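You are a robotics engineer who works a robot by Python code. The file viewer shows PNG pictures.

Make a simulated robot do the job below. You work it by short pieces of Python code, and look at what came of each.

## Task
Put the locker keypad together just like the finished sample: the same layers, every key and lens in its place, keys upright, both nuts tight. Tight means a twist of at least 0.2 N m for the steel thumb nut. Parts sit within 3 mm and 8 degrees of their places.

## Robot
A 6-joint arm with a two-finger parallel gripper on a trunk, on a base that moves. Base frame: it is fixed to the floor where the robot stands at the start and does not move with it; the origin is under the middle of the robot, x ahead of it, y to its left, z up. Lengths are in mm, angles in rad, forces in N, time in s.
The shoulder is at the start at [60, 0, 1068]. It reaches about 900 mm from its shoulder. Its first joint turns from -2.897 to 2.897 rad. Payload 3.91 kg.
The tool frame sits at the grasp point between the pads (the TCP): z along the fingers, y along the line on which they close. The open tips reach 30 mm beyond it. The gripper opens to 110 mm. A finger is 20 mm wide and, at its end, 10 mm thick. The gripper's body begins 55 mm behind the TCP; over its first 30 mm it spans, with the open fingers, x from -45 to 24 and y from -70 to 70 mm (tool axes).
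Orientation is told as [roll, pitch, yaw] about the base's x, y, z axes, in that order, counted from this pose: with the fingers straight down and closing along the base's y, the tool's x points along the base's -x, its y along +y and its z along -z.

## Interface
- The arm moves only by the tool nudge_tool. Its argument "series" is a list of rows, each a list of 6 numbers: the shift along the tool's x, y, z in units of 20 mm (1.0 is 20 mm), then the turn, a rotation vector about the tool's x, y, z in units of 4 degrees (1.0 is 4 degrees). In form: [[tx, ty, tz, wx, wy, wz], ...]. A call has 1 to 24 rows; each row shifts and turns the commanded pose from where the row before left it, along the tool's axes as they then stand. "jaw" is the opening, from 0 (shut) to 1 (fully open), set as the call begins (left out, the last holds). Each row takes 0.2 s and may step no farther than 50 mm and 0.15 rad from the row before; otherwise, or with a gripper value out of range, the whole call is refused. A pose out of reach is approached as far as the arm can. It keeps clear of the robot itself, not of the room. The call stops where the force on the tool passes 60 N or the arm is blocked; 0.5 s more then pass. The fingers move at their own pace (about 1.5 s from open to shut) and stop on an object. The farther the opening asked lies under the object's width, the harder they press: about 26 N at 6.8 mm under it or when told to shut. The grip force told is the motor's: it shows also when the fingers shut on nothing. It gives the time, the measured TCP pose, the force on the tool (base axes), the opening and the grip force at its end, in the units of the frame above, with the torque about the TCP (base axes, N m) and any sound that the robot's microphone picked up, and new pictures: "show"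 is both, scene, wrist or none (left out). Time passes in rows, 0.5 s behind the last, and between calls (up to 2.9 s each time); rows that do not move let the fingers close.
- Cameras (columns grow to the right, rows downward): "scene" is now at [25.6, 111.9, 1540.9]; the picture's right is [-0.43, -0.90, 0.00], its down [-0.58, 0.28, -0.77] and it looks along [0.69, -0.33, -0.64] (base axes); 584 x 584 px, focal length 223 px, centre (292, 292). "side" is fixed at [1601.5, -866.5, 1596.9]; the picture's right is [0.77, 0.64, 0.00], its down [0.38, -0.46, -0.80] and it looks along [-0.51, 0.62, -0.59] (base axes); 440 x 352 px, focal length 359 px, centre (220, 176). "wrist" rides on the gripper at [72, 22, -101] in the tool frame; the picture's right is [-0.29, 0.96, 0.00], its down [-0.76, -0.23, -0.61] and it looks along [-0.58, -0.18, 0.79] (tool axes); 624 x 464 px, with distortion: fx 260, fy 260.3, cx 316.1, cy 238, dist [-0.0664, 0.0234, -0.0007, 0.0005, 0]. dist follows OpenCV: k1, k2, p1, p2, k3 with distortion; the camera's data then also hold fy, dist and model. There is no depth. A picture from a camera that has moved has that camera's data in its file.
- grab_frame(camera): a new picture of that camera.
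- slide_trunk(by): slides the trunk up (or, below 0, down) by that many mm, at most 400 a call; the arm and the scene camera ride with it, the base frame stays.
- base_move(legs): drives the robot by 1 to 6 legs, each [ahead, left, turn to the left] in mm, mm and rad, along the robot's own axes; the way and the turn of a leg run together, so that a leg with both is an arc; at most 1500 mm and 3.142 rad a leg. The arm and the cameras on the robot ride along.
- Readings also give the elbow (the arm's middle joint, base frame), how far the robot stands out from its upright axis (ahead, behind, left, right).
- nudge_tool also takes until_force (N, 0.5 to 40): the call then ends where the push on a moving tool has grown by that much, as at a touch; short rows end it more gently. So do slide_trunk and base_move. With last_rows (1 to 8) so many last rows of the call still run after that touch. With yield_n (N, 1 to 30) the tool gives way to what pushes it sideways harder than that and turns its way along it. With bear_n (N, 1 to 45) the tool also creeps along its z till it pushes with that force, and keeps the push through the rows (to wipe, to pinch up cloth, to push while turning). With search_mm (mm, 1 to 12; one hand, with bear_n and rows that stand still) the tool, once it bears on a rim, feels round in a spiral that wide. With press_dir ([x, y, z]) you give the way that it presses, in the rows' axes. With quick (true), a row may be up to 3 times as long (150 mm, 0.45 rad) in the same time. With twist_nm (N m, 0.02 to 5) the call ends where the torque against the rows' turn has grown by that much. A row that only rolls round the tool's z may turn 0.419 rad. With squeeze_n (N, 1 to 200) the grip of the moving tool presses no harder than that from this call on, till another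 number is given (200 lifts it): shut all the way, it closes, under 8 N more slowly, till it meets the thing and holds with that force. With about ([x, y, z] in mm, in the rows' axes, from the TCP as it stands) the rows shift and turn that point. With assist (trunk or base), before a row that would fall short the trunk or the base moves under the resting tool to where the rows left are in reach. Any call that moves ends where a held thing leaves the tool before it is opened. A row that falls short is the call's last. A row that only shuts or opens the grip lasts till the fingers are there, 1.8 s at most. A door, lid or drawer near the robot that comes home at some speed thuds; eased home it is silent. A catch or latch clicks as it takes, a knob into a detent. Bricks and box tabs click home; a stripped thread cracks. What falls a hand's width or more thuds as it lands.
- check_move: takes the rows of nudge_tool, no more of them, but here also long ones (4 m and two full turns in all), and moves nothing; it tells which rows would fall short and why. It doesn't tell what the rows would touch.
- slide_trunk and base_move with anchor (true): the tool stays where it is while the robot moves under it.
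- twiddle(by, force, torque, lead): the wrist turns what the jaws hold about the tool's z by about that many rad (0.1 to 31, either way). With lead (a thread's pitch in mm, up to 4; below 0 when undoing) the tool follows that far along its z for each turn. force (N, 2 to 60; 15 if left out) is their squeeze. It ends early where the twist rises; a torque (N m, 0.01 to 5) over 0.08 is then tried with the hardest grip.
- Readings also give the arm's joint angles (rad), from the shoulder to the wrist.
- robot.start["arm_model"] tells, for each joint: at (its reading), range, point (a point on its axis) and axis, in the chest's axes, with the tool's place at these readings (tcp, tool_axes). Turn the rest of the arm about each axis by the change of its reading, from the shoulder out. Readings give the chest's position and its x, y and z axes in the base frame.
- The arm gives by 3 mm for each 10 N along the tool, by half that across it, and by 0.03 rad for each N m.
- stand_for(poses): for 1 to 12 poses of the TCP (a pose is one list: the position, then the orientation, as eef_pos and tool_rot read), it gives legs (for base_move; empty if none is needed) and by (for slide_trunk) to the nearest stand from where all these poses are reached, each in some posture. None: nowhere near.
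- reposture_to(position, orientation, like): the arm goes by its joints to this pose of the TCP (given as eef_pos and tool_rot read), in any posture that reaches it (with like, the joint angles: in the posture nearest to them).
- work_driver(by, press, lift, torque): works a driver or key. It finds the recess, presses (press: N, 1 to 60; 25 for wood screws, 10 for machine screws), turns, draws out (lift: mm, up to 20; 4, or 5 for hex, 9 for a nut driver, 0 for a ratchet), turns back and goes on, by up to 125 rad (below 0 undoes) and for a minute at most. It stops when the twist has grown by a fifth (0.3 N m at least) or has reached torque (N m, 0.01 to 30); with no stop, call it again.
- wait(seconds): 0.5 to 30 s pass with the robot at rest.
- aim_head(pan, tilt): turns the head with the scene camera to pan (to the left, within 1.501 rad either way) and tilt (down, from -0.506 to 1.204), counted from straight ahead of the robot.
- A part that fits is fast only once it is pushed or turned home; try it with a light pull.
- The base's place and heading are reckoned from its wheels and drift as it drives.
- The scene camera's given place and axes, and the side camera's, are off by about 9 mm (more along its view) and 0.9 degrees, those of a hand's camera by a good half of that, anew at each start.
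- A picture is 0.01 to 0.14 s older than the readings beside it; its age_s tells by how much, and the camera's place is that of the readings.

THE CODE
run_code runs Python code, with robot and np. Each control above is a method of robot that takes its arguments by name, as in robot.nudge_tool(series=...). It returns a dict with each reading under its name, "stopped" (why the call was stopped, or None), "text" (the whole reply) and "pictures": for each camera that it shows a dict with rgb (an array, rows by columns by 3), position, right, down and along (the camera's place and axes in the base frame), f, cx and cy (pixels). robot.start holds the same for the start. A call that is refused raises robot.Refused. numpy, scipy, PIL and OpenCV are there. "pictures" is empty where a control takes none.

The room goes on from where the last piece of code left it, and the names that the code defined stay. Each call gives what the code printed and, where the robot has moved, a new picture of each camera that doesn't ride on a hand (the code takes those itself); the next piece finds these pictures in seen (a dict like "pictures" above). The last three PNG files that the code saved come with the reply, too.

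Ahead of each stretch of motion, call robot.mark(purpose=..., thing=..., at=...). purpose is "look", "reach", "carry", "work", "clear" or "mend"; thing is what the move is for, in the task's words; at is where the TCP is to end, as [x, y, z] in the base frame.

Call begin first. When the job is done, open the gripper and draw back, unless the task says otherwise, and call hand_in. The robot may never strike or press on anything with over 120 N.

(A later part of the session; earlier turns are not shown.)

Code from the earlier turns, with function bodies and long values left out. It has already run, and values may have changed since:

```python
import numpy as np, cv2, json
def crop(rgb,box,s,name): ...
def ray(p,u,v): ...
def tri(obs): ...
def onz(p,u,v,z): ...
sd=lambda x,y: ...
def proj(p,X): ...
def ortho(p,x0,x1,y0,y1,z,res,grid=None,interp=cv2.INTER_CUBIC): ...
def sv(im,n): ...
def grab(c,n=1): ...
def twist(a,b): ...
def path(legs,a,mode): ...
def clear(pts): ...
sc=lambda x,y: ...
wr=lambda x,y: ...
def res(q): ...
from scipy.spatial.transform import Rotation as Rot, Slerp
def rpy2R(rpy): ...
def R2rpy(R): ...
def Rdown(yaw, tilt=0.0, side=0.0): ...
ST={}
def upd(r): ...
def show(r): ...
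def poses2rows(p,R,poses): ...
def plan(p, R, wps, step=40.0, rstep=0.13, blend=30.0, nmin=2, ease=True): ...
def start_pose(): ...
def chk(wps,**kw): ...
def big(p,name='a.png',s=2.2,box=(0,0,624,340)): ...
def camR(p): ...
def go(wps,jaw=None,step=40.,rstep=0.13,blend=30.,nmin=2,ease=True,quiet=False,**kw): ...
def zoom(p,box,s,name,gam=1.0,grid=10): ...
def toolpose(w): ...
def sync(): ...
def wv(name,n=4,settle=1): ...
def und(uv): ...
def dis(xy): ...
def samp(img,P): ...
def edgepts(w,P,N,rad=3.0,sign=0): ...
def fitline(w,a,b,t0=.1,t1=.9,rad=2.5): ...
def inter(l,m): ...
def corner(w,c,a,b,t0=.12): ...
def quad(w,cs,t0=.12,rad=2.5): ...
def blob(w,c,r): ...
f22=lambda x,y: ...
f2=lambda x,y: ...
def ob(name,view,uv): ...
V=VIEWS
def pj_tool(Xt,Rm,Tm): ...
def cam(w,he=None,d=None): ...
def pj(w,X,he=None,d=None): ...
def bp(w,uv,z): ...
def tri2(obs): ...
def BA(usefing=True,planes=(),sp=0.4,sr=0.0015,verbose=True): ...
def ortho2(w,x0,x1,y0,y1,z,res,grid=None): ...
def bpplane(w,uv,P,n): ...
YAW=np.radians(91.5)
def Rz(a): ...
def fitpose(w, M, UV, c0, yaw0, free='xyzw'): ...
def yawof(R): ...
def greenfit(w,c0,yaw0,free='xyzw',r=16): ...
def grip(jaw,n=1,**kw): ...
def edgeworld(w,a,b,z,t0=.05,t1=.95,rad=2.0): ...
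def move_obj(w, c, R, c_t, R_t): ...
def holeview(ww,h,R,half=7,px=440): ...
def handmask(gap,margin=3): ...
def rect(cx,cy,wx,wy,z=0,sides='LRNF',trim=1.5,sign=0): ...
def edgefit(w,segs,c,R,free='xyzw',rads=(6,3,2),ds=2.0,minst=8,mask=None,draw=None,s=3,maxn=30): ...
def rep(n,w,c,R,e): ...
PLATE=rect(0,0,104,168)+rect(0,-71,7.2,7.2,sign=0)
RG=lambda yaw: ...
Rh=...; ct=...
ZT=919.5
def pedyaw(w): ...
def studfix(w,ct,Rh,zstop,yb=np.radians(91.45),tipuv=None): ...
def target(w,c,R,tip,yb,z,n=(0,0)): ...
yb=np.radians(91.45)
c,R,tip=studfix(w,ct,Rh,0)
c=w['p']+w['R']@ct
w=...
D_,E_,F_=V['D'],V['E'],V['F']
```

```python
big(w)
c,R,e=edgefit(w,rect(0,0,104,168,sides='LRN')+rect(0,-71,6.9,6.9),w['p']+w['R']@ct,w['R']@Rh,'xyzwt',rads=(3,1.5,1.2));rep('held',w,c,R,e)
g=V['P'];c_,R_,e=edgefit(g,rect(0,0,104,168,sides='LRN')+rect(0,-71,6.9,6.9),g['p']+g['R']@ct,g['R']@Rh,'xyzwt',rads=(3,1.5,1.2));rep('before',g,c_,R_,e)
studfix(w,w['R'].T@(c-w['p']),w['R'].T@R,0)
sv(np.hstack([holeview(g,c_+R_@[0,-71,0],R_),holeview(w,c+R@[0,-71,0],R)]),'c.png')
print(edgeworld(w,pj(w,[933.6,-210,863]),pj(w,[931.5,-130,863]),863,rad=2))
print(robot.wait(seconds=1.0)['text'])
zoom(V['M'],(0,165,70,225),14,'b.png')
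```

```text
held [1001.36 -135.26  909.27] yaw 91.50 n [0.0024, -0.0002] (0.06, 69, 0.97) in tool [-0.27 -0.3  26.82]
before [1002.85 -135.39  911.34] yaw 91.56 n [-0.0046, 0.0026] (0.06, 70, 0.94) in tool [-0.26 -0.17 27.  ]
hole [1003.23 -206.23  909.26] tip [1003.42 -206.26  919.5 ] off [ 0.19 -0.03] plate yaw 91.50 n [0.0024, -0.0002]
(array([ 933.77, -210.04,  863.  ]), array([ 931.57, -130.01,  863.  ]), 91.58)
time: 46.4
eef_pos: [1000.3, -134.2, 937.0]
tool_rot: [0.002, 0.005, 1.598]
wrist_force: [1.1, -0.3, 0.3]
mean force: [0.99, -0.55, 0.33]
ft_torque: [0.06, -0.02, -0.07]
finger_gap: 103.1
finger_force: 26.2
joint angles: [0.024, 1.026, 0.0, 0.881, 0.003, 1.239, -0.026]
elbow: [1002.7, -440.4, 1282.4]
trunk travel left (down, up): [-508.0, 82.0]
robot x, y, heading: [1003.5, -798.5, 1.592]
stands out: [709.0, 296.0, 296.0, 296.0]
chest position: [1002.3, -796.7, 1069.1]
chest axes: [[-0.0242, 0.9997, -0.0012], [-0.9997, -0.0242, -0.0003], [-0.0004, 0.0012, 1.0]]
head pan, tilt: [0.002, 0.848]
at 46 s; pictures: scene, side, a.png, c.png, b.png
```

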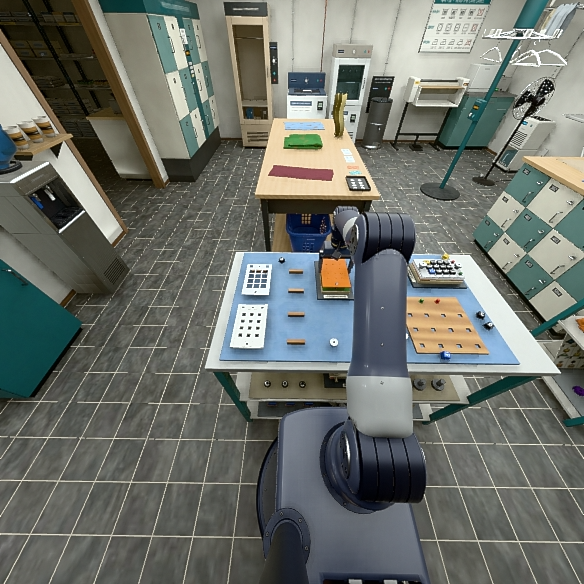

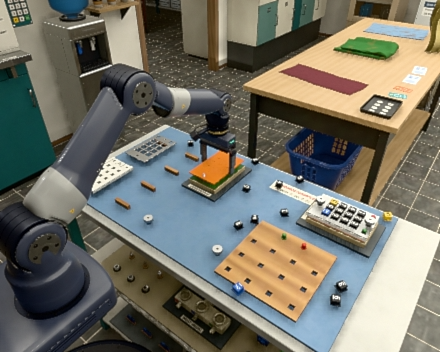

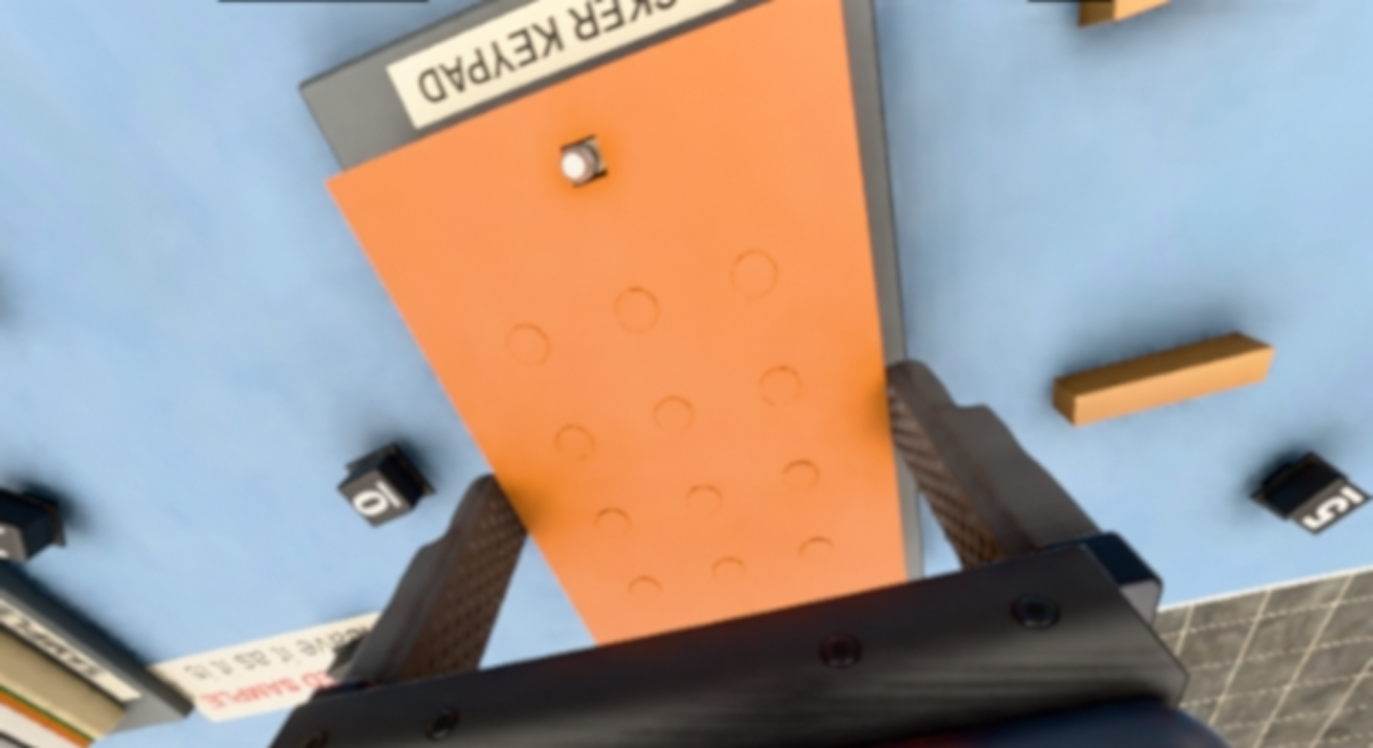

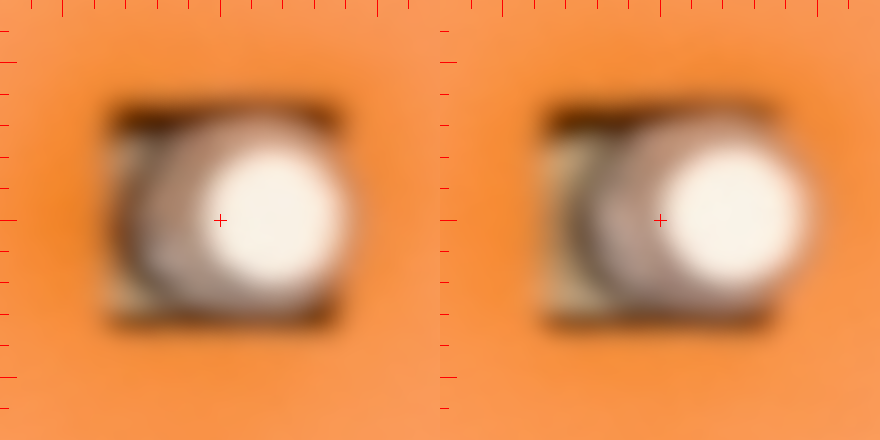

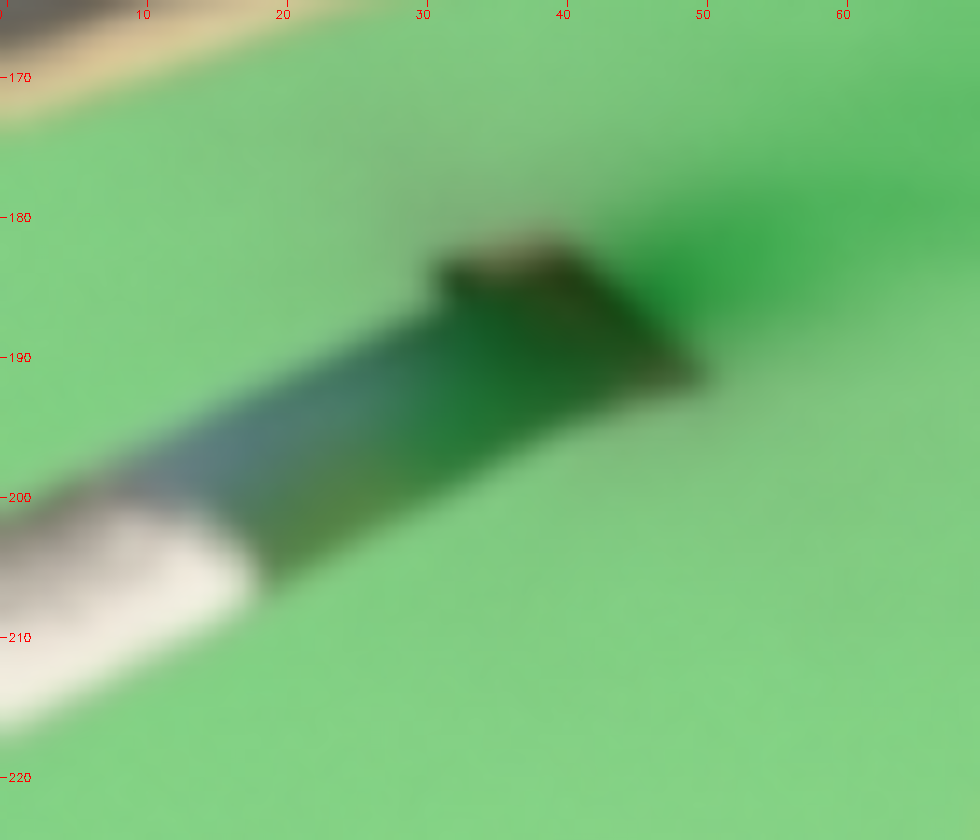

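```python
sync();p=ST['p'].copy();R=Rz(np.radians(-.05))@ST['R']
r=go([(p+[0.45,0,-0.3],R),(p+[0.45,0,-18.0],R)],step=3,blend=0,until_force=4)
w=wv('Q2');c=w['p']+w['R']@ct;print(c)
if c[2]<894.5:
    robot.mark(purpose='clear',thing='orange rubber mat',at=[1002,-136,950])
    grip(1.0);w=wv('R')
    rep('orange',w,*edgefit(w,rect(0,0,104,168,sides='LRN'),np.r_[c[:2],891.5],Rz(np.radians(1.45)),'xyzw',rads=(1.5,1.2)))
big(w)
def holes(): return [(27*(i%3-1),27*(1.5-i//3)) for i in range(12)]
WH=sum([rect(x,y,12.3,12.3,sign=1) for x,y in holes()],[])
for k in 'DEF':
    rep(k,V[k],*edgefit(V[k],WH,[705.2,-377.5,883],Rz(np.radians(1.5)),'xyzw',rads=(3,2,1.5),draw='b.png' if k=='D' else None))
```

```text
t 47.5 p [1000.1, -134.6, 936.8] rot [0.004, 0.006, 1.597] F [0.1, -1.0, -1.0] T [0.06, -0.02, -0.06] gap 103.1 gf 25.7 q [0.024, 1.028, 0.0, 0.88, 0.003, 1.239, -0.03] chest [1002.3, -796.6, 1069.0] stop stopped in row 3: the force on the tool changed by as much as was asked; the commanded pose now lies on the row's line, as far along as the tool got
   >> joints allow a turn about the tool's z of: [2.967, -2.967]
   >> stopped in row 3: the force on the tool changed by as much as was asked; the commanded pose now lies on the row's line, as far along as the tool got
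   err [-1.36  0.71 18.72] [-0.04  0.16  0.06]
[1002.16 -134.86  910.93]
D [ 703.42 -376.27  880.33] yaw 91.60 n [0.0, 0.0] (0.12, 173, 1.0) in tool [-23.35 152.49  83.7 ]
E [ 702.9  -378.23  881.11] yaw 91.53 n [0.0, 0.0] (0.12, 101, 1.0) in tool [  1.65 156.13  32.08]
F [ 703.53 -377.01  881.  ] yaw 91.62 n [0.0, 0.0] (0.11, 89, 1.0) in tool [  0.44 155.19  20.54]
at 48 s; pictures: scene, side, a.png, b.png
```

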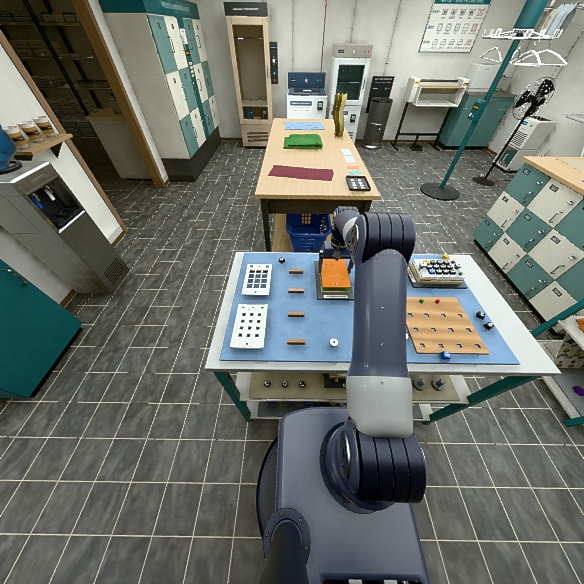

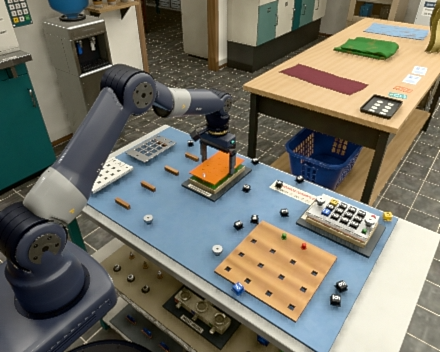

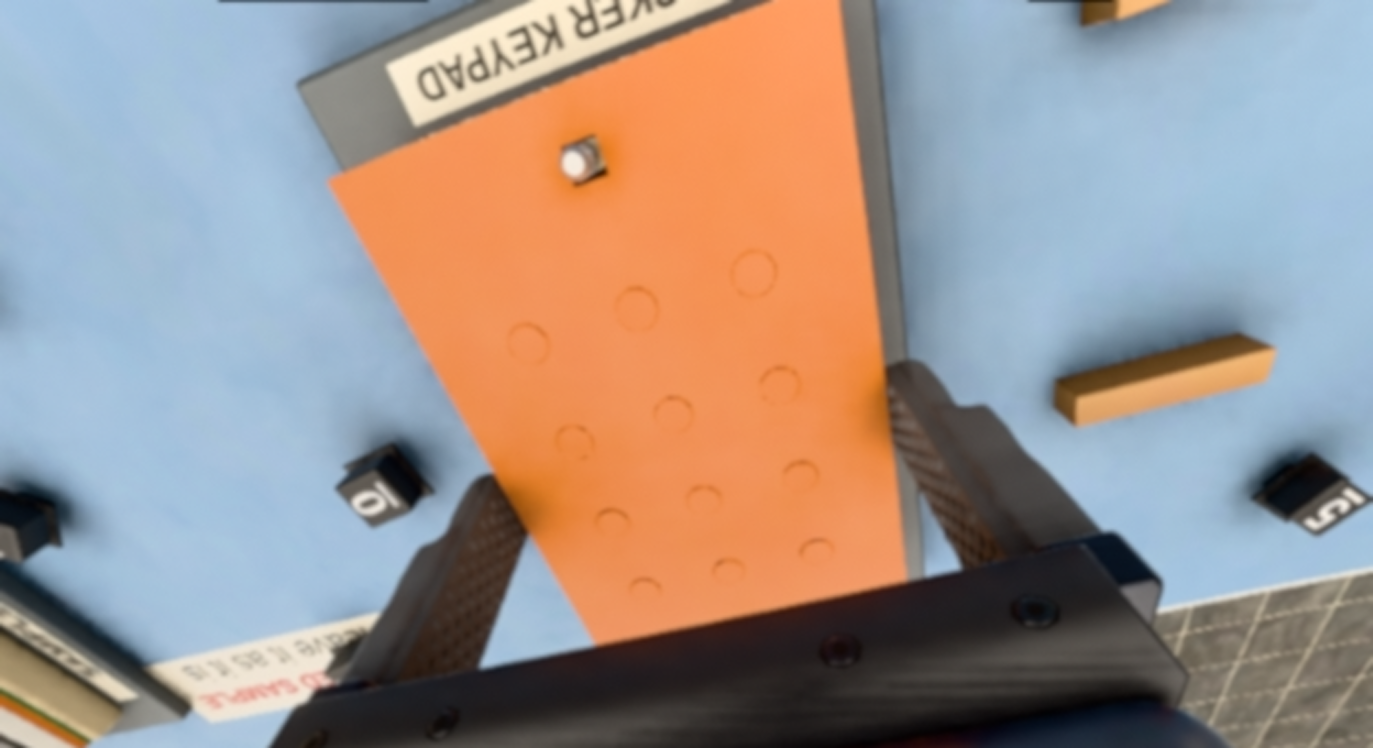

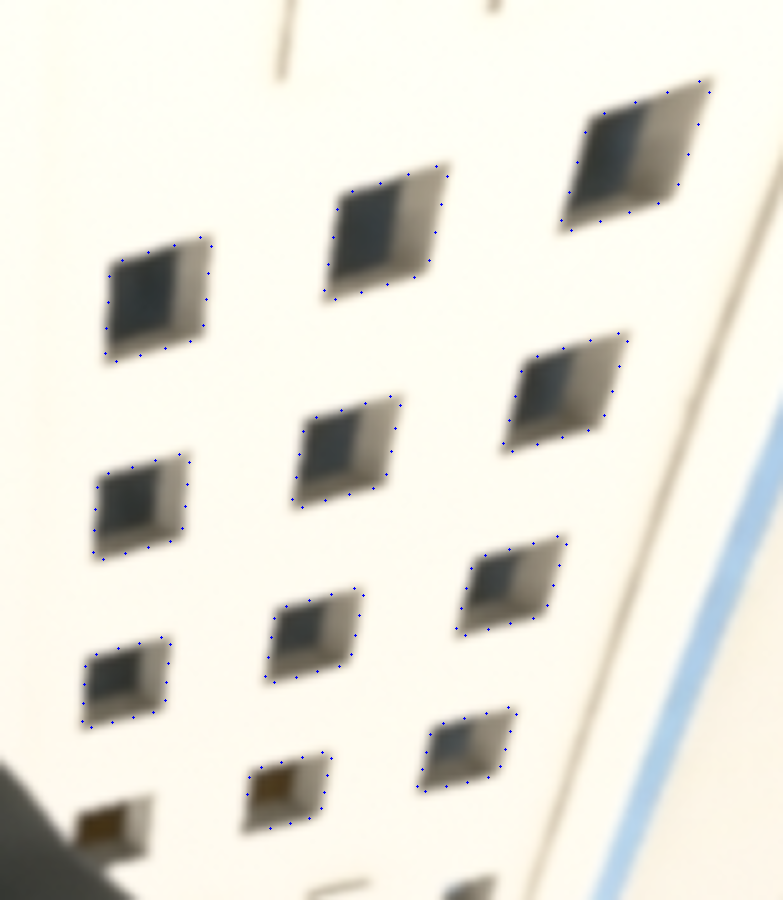

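```python
def meanft(n=6):
    rs=[robot.wait(seconds=0.5) for _ in range(n)];upd(rs[-1])
    return np.mean([r.get('mean force',r['wrist_force']) for r in rs],0),np.mean([r['ft_torque'] for r in rs],0)
F,T=meanft();print(F,T.round(3).tolist())
PED=[(np.array([-70,-100.,0]),np.array([-70,0.,0]),0)]
for k in('H','I','J','K','P','Q','Q2'):
    g=V[k]
    if k in 'HIJK': c,R,e=greenfit(g,g['p']+g['R']@[0,0,25],YAW,'xyzwt',18)
    else: c,R,e=edgefit(g,rect(0,0,104,168,sides='LR')+rect(0,-71,6.9,6.9)+[(np.array([30,-84.,0]),np.array([50,-84.,0]),0)],g['p']+g['R']@ct,g['R']@Rh,'xyzwt',rads=(3,1.5,1.2))
    a,b,yl=edgeworld(g,pj(g,[933.6,-208,863]),pj(g,[931.7,-135,863]),863,rad=2.5)
    a2,b2,yn=edgeworld(g,pj(g,[1072,-242,863]),pj(g,[1040,-242.8,863]),863,rad=3)
    h=c+R@[0,-71,0];u=blob(g,pj(g,np.r_[h[:2],ZT]),8);tip=bp(g,u,ZT)
    d=(b-a)/np.linalg.norm(b-a);n=np.array([d[1],-d[0],0]);hf=c+R@[0,71,0]
    print(k,'ped yaw',yl,'plate %.2f'%np.degrees(yawof(R)),'tilt %.3f'%R[1,2],'z %.1f'%c[2],'from left edge: tip %.2f near hole %.2f far hole %.2f'%((tip-a)@n,(h-a)@n,(hf-a)@n),'from near edge: tip %.2f hole %.2f'%((tip-a2)@d,(h-a2)@d))
sv(holeview(w,c+R@[0,-71,0],R),'c.png')
```

```text
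[ 0.11  0.07 -0.72] [-0.002, 0.01, 0.007]
H ped yaw 91.59 plate 91.16 tilt -0.001 z 921.7 from left edge: tip 70.14 near hole 69.71 far hole 70.78 from near edge: tip 36.97 hole 36.78
I ped yaw 91.44 plate 91.60 tilt 0.017 z 908.0 from left edge: tip 70.53 near hole 71.23 far hole 70.83 from near edge: tip 36.88 hole 36.24
J ped yaw 91.48 plate 91.69 tilt 0.058 z 907.2 from left edge: tip 70.55 near hole 70.93 far hole 70.41 from near edge: tip 35.40 hole 35.11
K ped yaw 91.49 plate 91.26 tilt 0.004 z 894.6 from left edge: tip 70.56 near hole 70.74 far hole 71.32 from near edge: tip 36.80 hole 36.45
P ped yaw 91.5 plate 91.56 tilt 0.003 z 911.7 from left edge: tip 70.48 near hole 70.63 far hole 70.48 from near edge: tip 37.14 hole 37.14
Q ped yaw 91.62 plate 91.52 tilt 0.000 z 910.0 from left edge: tip 69.70 near hole 69.93 far hole 70.17 from near edge: tip 36.74 hole 36.72
Q2 ped yaw 91.63 plate 91.60 tilt -0.010 z 910.7 from left edge: tip 70.79 near hole 70.45 far hole 70.52 from near edge: tip 35.91 hole 36.08
at 51 s; pictures: scene, side, c.png
```

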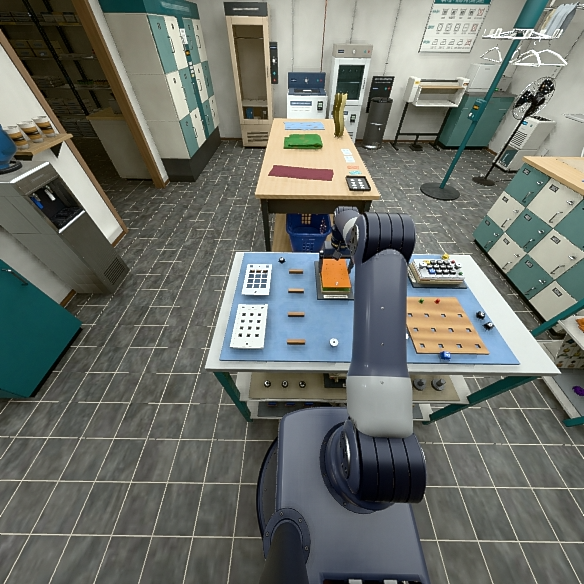

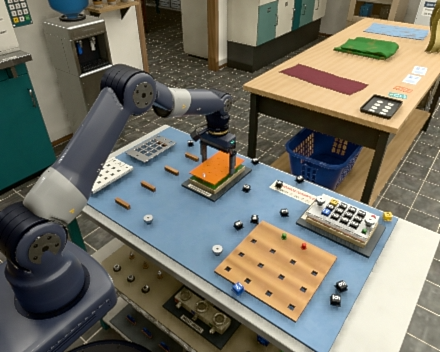

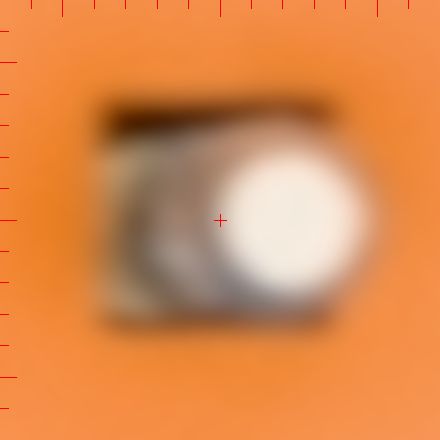

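```python
def wiggle_down(dz1,dz2,r0=1.3,n=14,force=5,off=(0,0),R=None,z0=0.,step=3.):
    sync();p=ST['p'].copy()+[off[0],off[1],0];R1=ST['R'] if R is None else R;ps=[]
    for i in range(n):
        a=2*np.pi*i/4.6;rr=r0*(1-.6*i/(n-1))
        ps.append((p+[rr*np.cos(a),rr*np.sin(a),-z0-(dz1-z0)*(i+1)/n],R1))
    m=int(np.ceil((dz2-dz1)/step))
    for i in range(m): ps.append((p+[0,0,-dz1-(dz2-dz1)*(i+1)/m],R1))
    r=upd(robot.nudge_tool(series=poses2rows(ST['p'],ST['R'],ps),until_force=force));ST['cmd']=None;show(r);return r
wiggle_down(4.5,19.0,n=12)
w=wv('Q3');c=w['p']+w['R']@ct;print(c)
if c[2]<894.5:
    robot.mark(purpose='clear',thing='orange rubber mat',at=[1002,-136,950])
    grip(1.0);w=wv('R')
    rep('orange',w,*edgefit(w,rect(0,0,104,168,sides='LRN'),np.r_[c[:2],891.5],Rz(np.radians(1.45)),'xyzw',rads=(1.5,1.2)))
big(w)
```

```text
t 54.8 p [1001.1, -134.3, 920.1] rot [-0.003, 0.004, 1.594] F [0.9, -0.2, -0.2] T [0.05, -0.09, 0.0] gap 103.1 gf 25.5 q [0.023, 1.049, 0.0, 0.892, -0.003, 1.206, -0.021] chest [1002.3, -796.5, 1069.0] stop stopped in row 17: the force on the tool changed by as much as was asked; the commanded pose now lies on the row's line, as far along as the tool got
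   >> joints allow a turn about the tool's z of: [2.967, -2.967]
   >> stopped in row 17: the force on the tool changed by as much as was asked; the commanded pose now lies on the row's line, as far along as the tool got
[1001.89 -135.47  893.51]
t 55.4 p [1000.0, -134.7, 919.6] rot [-0.003, 0.007, 1.596] F [0.0, 0.0, 0.4] T [-0.01, 0.0, -0.01] gap 110.2 gf 0.1 q [0.021, 1.051, 0.0, 0.89, -0.003, 1.206, -0.021] chest [1002.2, -796.6, 1069.1] stop None
   >> mean force: [0.09, 0.41, 0.03]
   >> joints allow a turn about the tool's z of: [2.967, -2.967]
orange [1002.38 -135.92  892.52] yaw 91.32 n [0.0, 0.0] (0.08, 69, 1.0) in tool [-0.52 -1.23 27.38]
at 55 s; pictures: scene, side, a.png
```

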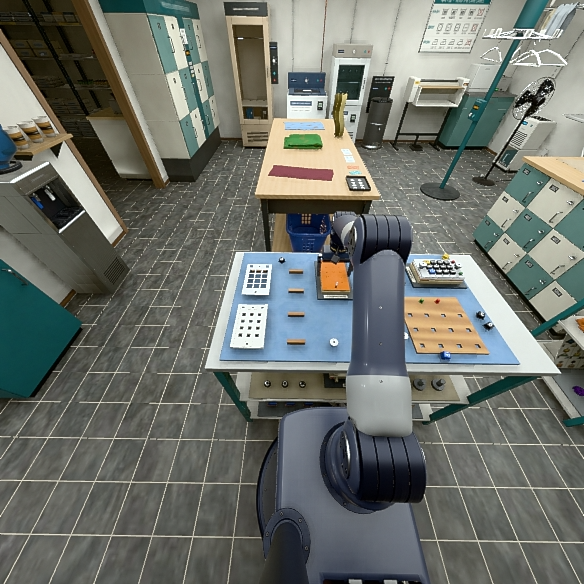

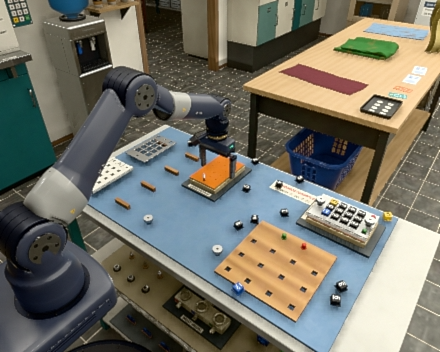

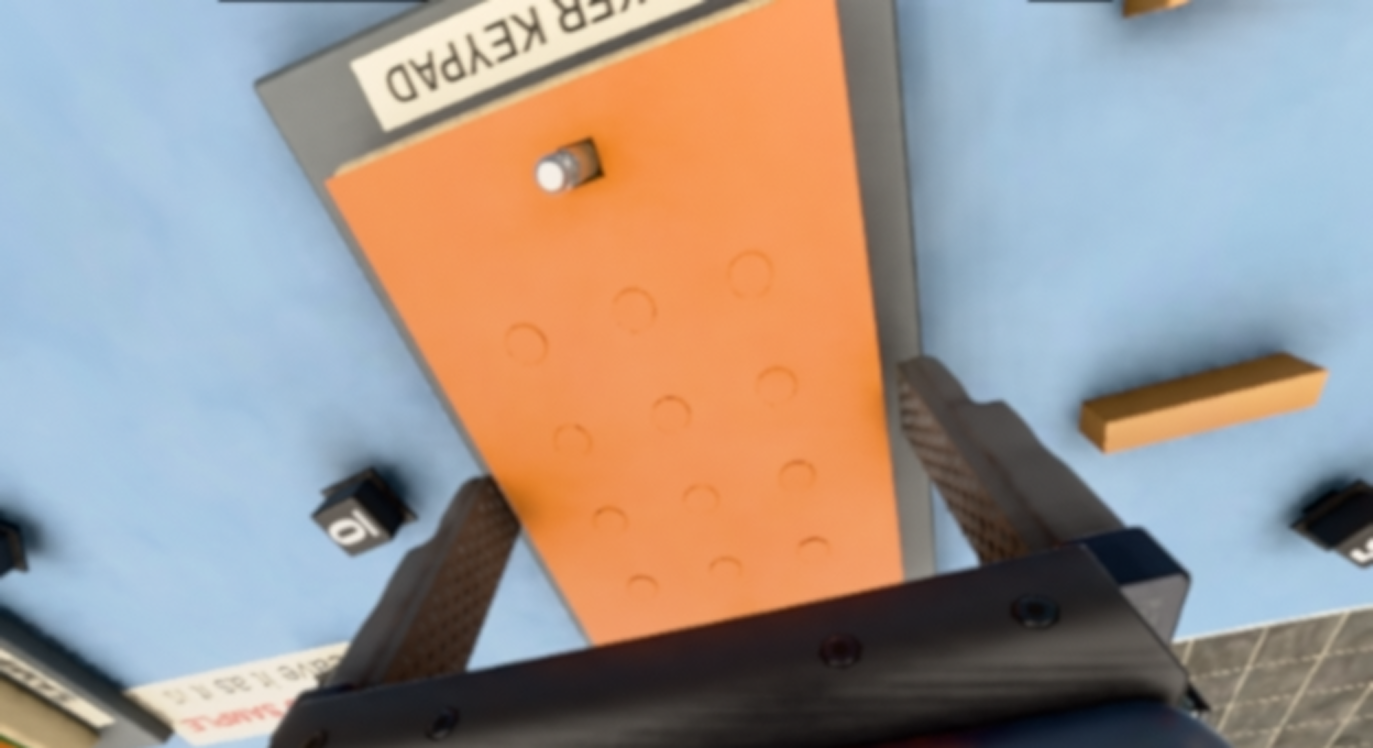

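```python
robot.mark(purpose='reach',thing='white key plate',at=[703.4,-376.8,906.5])
go([(ST['p']+[0,0,45],ST['R']),([703.4,-376.8,955],RG(np.radians(91.58))),([703.4,-376.8,925],RG(np.radians(91.58)))],blend=30)
w=wv('S');big(w)
for fr in('xyzw','xyzwt'):
    c,R,e=edgefit(w,WH,[703.4,-376.8,881],Rz(np.radians(1.58)),fr,rads=(5,2,1.5));rep(fr,w,c,R,e)
sv(ortho2(w,c[0]-62,c[0]+62,c[1]-92,c[1]+85,c[2],.2,20),'b.png')
```

```text
t 59.0 p [702.3, -375.8, 927.3] rot [0.008, 0.003, 1.597] F [-0.3, -0.5, 0.0] T [-0.01, -0.01, -0.01] gap 110.2 gf 0.1 q [-0.66, 0.724, 0.0, 1.499, 0.009, 0.915, 0.653] chest [1001.4, -797.3, 1068.0] stop None
   >> joints allow a turn about the tool's z of: [2.269, -3.665]
   err [-1.1  1.   2.3] [-0.18  0.34 -0.08]
xyzw [ 702.96 -376.89  879.41] yaw 91.51 n [0.0, 0.0] (0.14, 192, 0.99) in tool [ 0.48  0.25 46.98]
xyzwt [ 702.96 -376.88  879.39] yaw 91.48 n [-0.0034, 0.0003] (0.13, 192, 0.99) in tool [ 0.47  0.25 46.99]
at 59 s; pictures: scene, side, a.png, b.png
```

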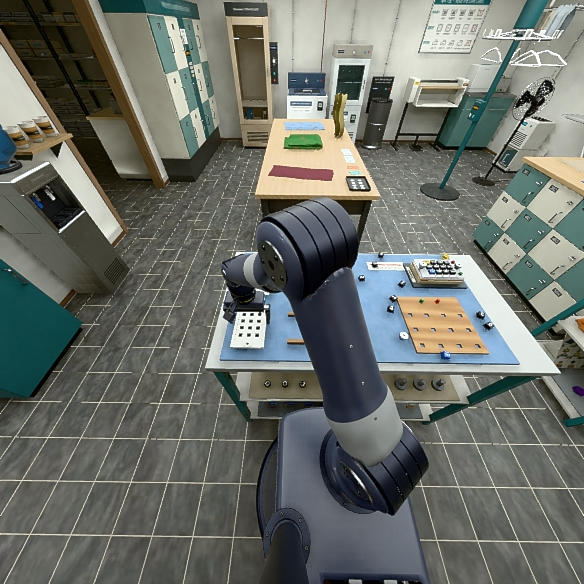

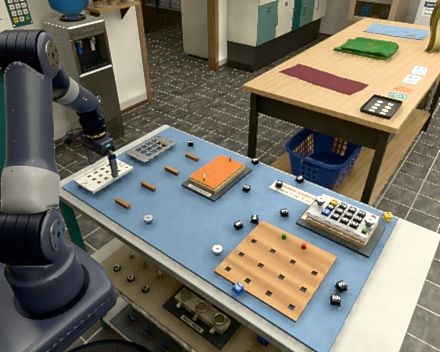

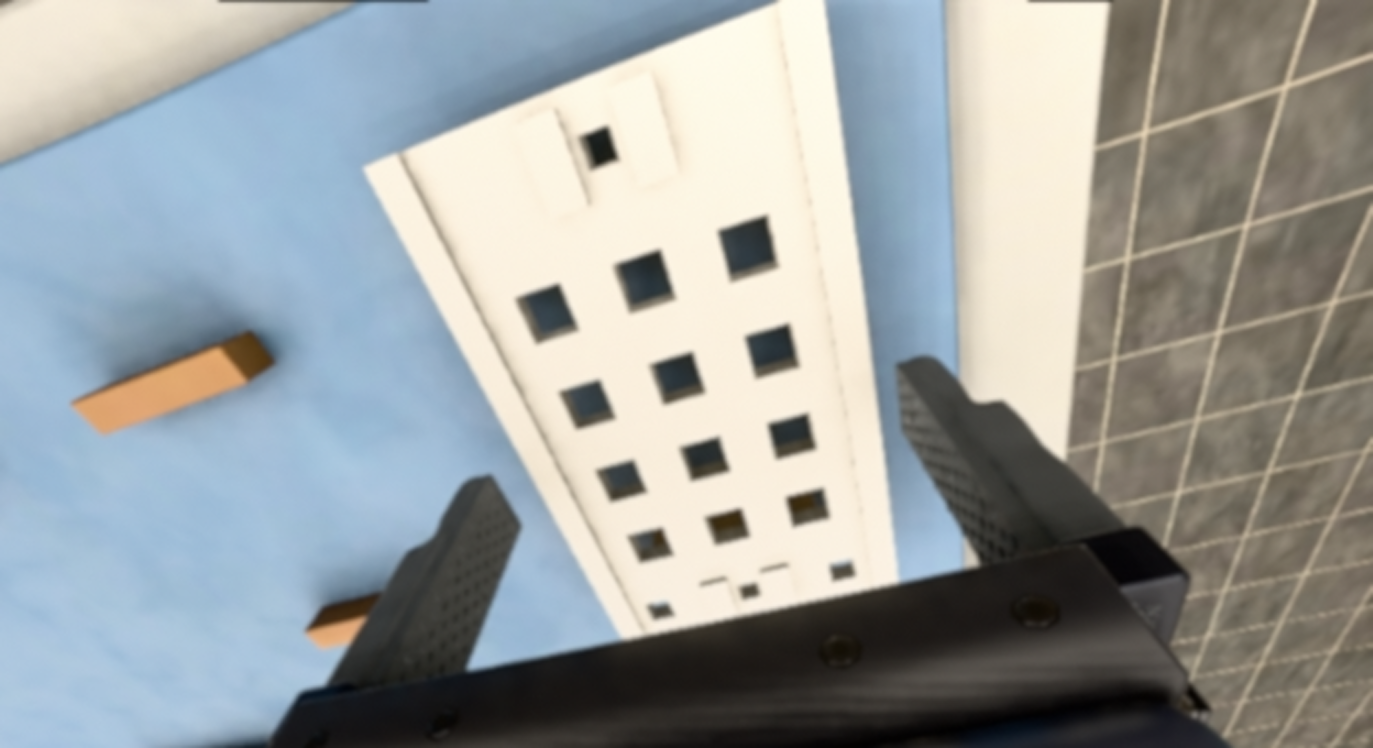

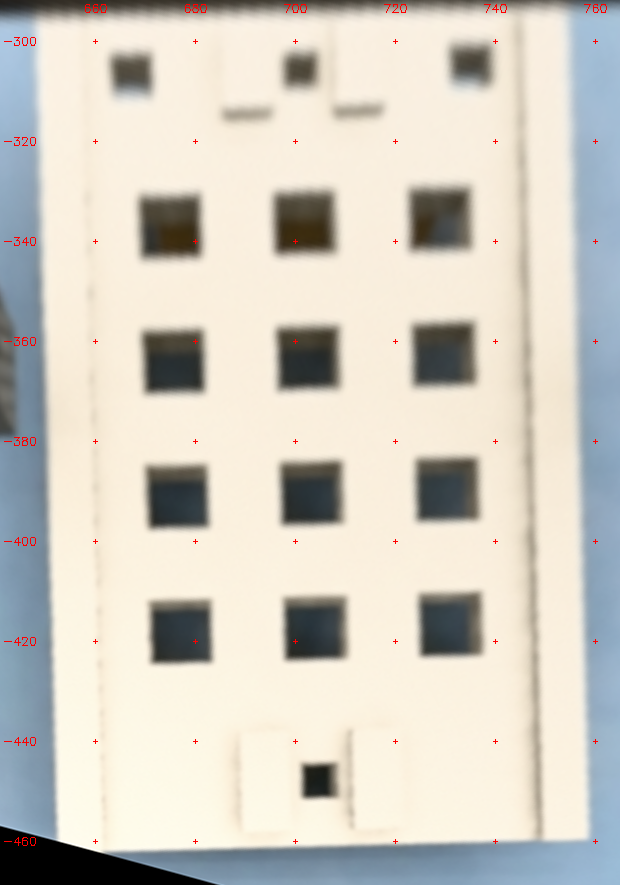

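```python
c,R,e=edgefit(w,WH,c,Rz(np.radians(1.5)),'xyzw',rads=(2,1.5))
RG=lambda yaw:Rdown(yaw)
go([(c+[0,0,38],RG(yawof(R))),(c+[0,0,25.0],RG(yawof(R)))],step=8,blend=0,until_force=6)
if not ST['r']['stopped']:
    grip(0.84);w=wv('T')
    c,R,e=edgefit(w,WH,w['p']+w['R']@[0,0,25.0],R,'xyzwt');rep('held',w,c,R,e)
    ct=w['R'].T@(c-w['p']);Rh=w['R'].T@R
    if abs(ST['r']['finger_gap']-103.3)<1.5:
        robot.mark(purpose='carry',thing='white key plate',at=[1002.4,-136,924])
        Rp=Rz(np.radians(1.45))@Rh.T
        go([(ST['p']+[0,0,55],RG(YAW)),([900,-220,966],Rp),([1002.3,-135.8,964],Rp),([1002.3,-135.8,956],Rp)],blend=30)
        w=wv('U');big(w)
        c,R,e=edgefit(w,WH,w['p']+w['R']@ct,w['R']@Rh,'xyzwt',rads=(2,1.5));rep('held',w,c,R,e);sv(holeview(w,c+R@[0,-71,0],R),'c.png')
```

```text
t 60.7 p [702.7, -376.5, 905.3] rot [0.008, 0.003, 1.597] F [-0.1, 0.4, 0.8] T [0.0, -0.05, 0.02] gap 110.2 gf 0.1 q [-0.66, 0.766, 0.0, 1.508, 0.01, 0.864, 0.653] chest [1001.3, -797.2, 1068.0] stop None
   >> joints allow a turn about the tool's z of: [2.269, -3.665]
   err [-0.26  0.39  0.89] [-0.18  0.45 -0.01]
t 61.2 p [702.3, -376.3, 905.8] rot [-0.002, -0.005, 1.604] F [-0.4, 1.3, 1.9] T [-0.07, -0.07, -0.02] gap 103.8 gf 26.1 q [-0.667, 0.764, 0.0, 1.51, -0.005, 0.864, 0.663] chest [1001.3, -797.4, 1068.0] stop None
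   >> mean force: [-0.31, 0.05, 0.77]
   >> joints allow a turn about the tool's z of: [2.269, -3.665]
held [ 703.46 -376.8   880.82] yaw 91.61 n [-0.0014, -0.0002] (0.11, 192, 0.98) in tool [ 0.14 -0.39 25.96]
t 64.9 p [1001.5, -135.6, 953.2] rot [0.005, 0.002, 1.595] F [-1.2, 0.2, -1.5] T [0.0, 0.0, -0.02] gap 103.8 gf 26.2 q [0.028, 1.004, 0.0, 0.874, 0.005, 1.264, -0.031] chest [1002.3, -796.3, 1068.0] stop None
   >> joints allow a turn about the tool's z of: [2.967, -2.967]
   err [-0.8  0.2 -2.8] [-0.47  0.29 -0.21]
held [1003.83 -137.08  926.87] yaw 91.23 n [0.004, 0.009] (0.1, 192, 0.97) in tool [ 0.18 -0.32 25.87]
at 65 s; pictures: scene, side, a.png, c.png
```

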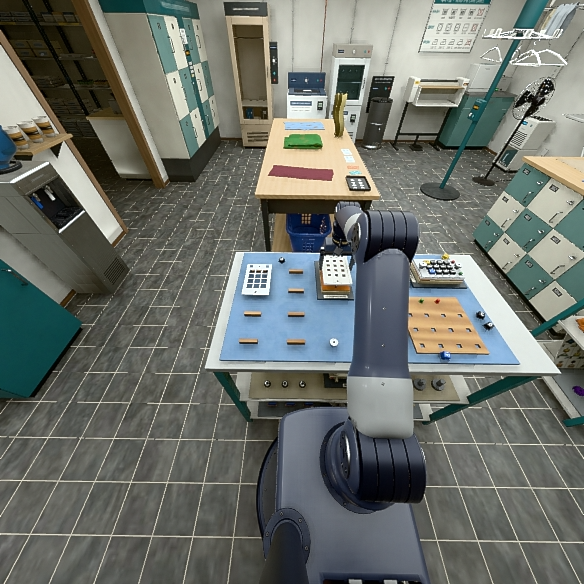

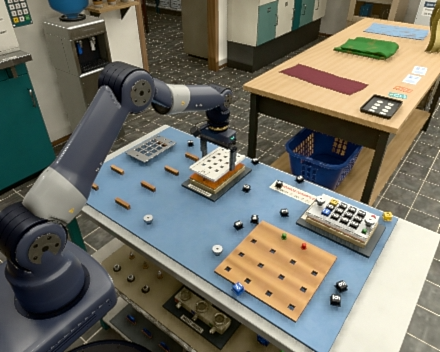

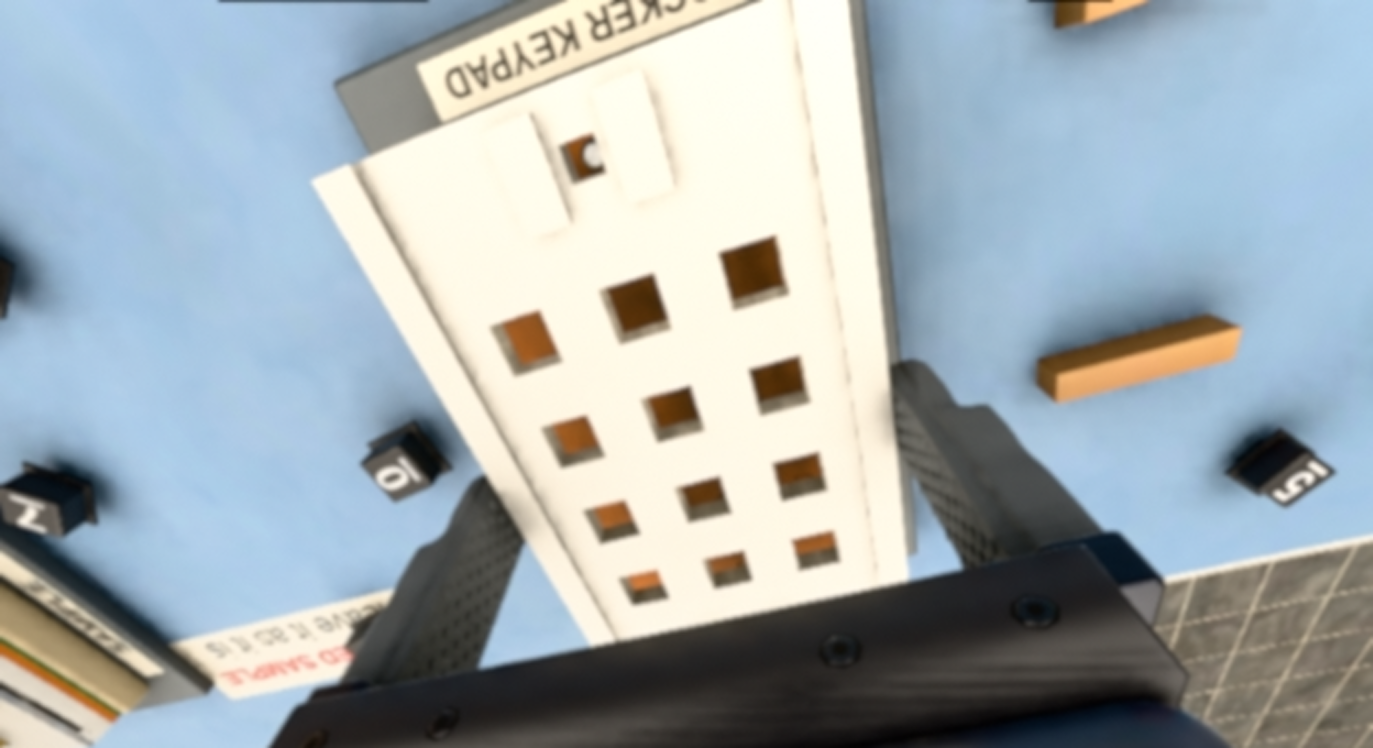

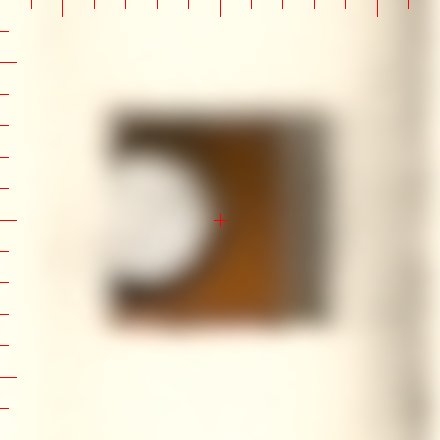

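```python
h=c+R@[0,-71,0];o,C=cam(w);ap=h+R@[-2.4,0.05,0];tip=o+(ap-o)*(ZT-o[2])/(ap[2]-o[2]);print(tip,h)
print(edgeworld(w,f22(338,81),f22(500,5),863,rad=1.5),edgeworld(w,f22(863,10),f22(888,290),863,rad=1.2))
def seat_rows(w,c,R,tip,yb,zs,zend,r0=1.1,n=(-.002,0),zlat=None):
    # zs: height of the model's origin when the plate's underside meets the end of the threads
    T=lambda z:target(w,c,R,tip,yb,z,n)
    z0=c[2] if zlat is None else zlat;ps=[T(z0+.0),T(z0-.5)]
    m=int(np.ceil((z0-.5-zs-2)/4));ps+=[T(z0-.5+(zs+2-z0+.5)*(i+1)/m) for i in range(m)]
    N=11
    for i in range(N):
        a=2*np.pi*i/4.6;rr=r0*(1-.6*i/(N-1));p,Q=T(zs+2-4.5*(i+1)/N);ps.append((p+[rr*np.cos(a),rr*np.sin(a),0],Q))
    m=int(np.ceil((zs-2.5-zend)/3.5));ps+=[T(zs-2.5+(zend-zs+2.5)*(i+1)/m) for i in range(m)]
    return poses2rows(w['p'],w['R'],ps)
rows=seat_rows(w,c,R,tip,np.radians(91.42),913.4,899.3);print(len(rows))
r=upd(robot.nudge_tool(series=rows,until_force=5));show(r)
w=wv('V');big(w)
c,R,e=edgefit(w,WH,w['p']+w['R']@ct,w['R']@Rh,'xyzwt',rads=(4,2,1.5));rep('held',w,c,R,e);sv(holeview(w,c+R@[0,-71,0],R),'c.png')
```

```text
[1004.28 -207.87  919.5 ] [1005.36 -208.06  927.5 ]
(array([1075.06, -243.18,  863.  ]), array([1024.94, -244.33,  863.  ]), -178.68) (array([ 935.4 , -218.78,  863.  ]), array([ 933.96, -145.49,  863.  ]), 91.12)
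20
t 69.2 p [1000.9, -134.6, 926.3] rot [-0.005, -0.007, 1.6] F [0.3, 1.6, 1.0] T [-0.09, 0.04, -0.1] gap 103.8 gf 25.9 q [0.023, 1.033, 0.0, 0.902, -0.002, 1.197, -0.028] chest [1002.5, -796.2, 1068.1] stop None
   >> joints allow a turn about the tool's z of: [2.967, -2.967]
held [1003.03 -135.19  901.23] yaw 91.58 n [-0.0027, -0.0026] (0.11, 192, 1.0) in tool [ 0.15 -0.33 25.95]
at 69 s; pictures: scene, side, a.png, c.png
```

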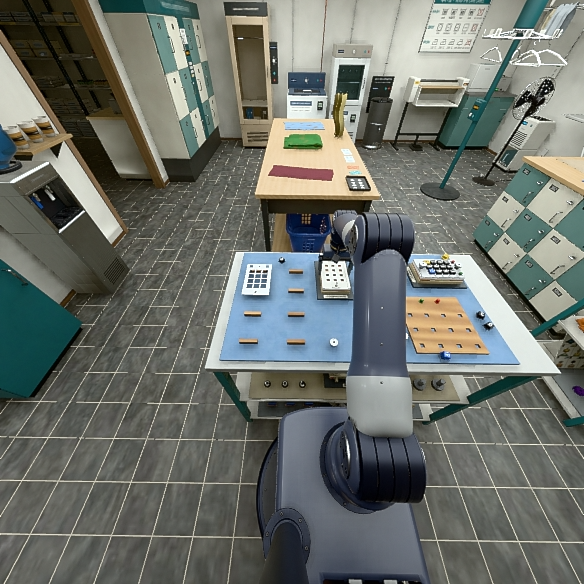

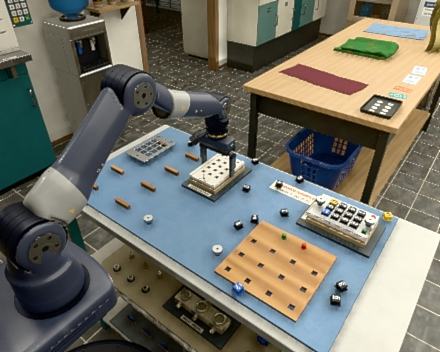

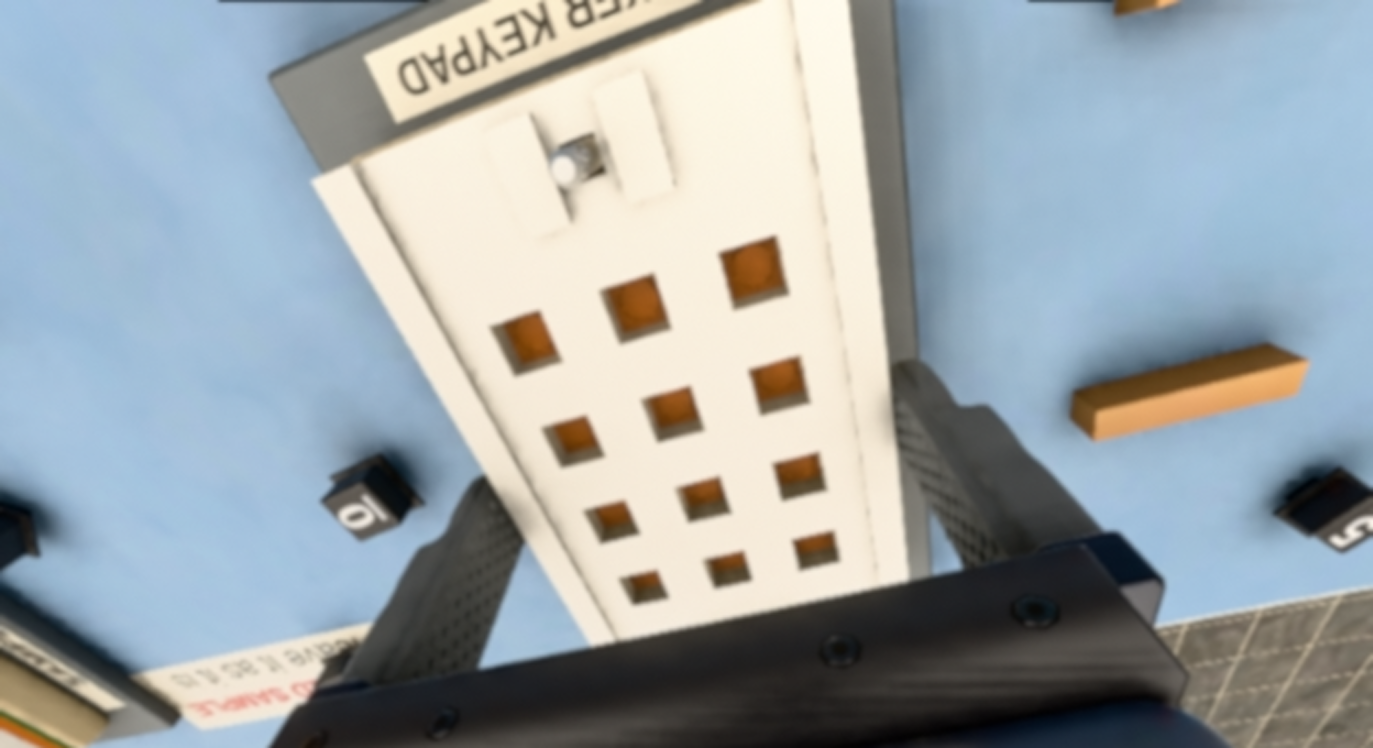

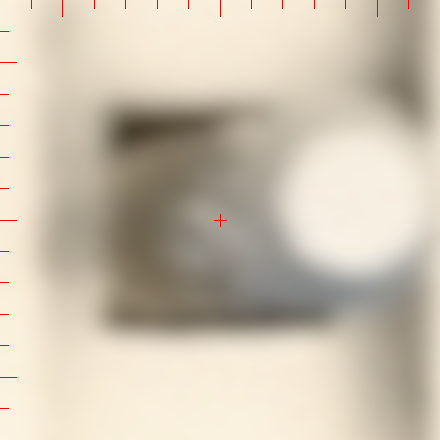

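```python
robot.mark(purpose='clear',thing='white key plate',at=[1002,-135,926])
grip(1.0);w=wv('Wp')
c,R,e=edgefit(w,WH,c,R,'xyzwt',rads=(3,2,1.5));rep('white',w,c,R,e)
def zc(k,uv,h=34,s=6.5):
    u,v=int(uv[0]),int(uv[1]);u=min(max(u,h),624-h);v=max(v,h);im=zoom(V[k],(u-h,v-h,u+h,v+h),s,None,.55);cv2.putText(im,k,(200,430),0,.8,(255,0,0),2);return im
sv(np.vstack([np.hstack([zc('C2',f22(385,362)),zc('L',f22(362,510)),zc('C2',f22(1252,373))]),np.hstack([zc('A',f22(1030,233)),zc('A',f22(110,265),40,5.525),zc('C2',f22(660,600))])]),'a.png')
sv(np.vstack([np.hstack([zc('A',f22(1250,350)),zc('B',f22(1125,228)),zc('B',f22(540,483))]),np.hstack([zc('A',f22(600,186)),zc('A',f22(797,48)),zc('M',f22(80,622))])]),'b.png')
```

```text
t 69.9 p [1001.2, -134.7, 924.8] rot [-0.005, -0.009, 1.6] F [-0.4, 0.0, -0.3] T [-0.01, -0.01, 0.02] gap 110.1 gf 0.1 q [0.023, 1.035, 0.0, 0.902, -0.002, 1.194, -0.028] chest [1002.3, -796.2, 1068.0] stop None
   >> mean force: [0.37, 0.86, 0.48]
   >> joints allow a turn about the tool's z of: [2.967, -2.967]
white [1003.12 -136.09  900.15] yaw 91.44 n [-0.0033, 0.0013] (0.1, 192, 1.0) in tool [ 0.42 -0.8  25.31]
at 70 s; pictures: scene, side, a.png, b.png
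```

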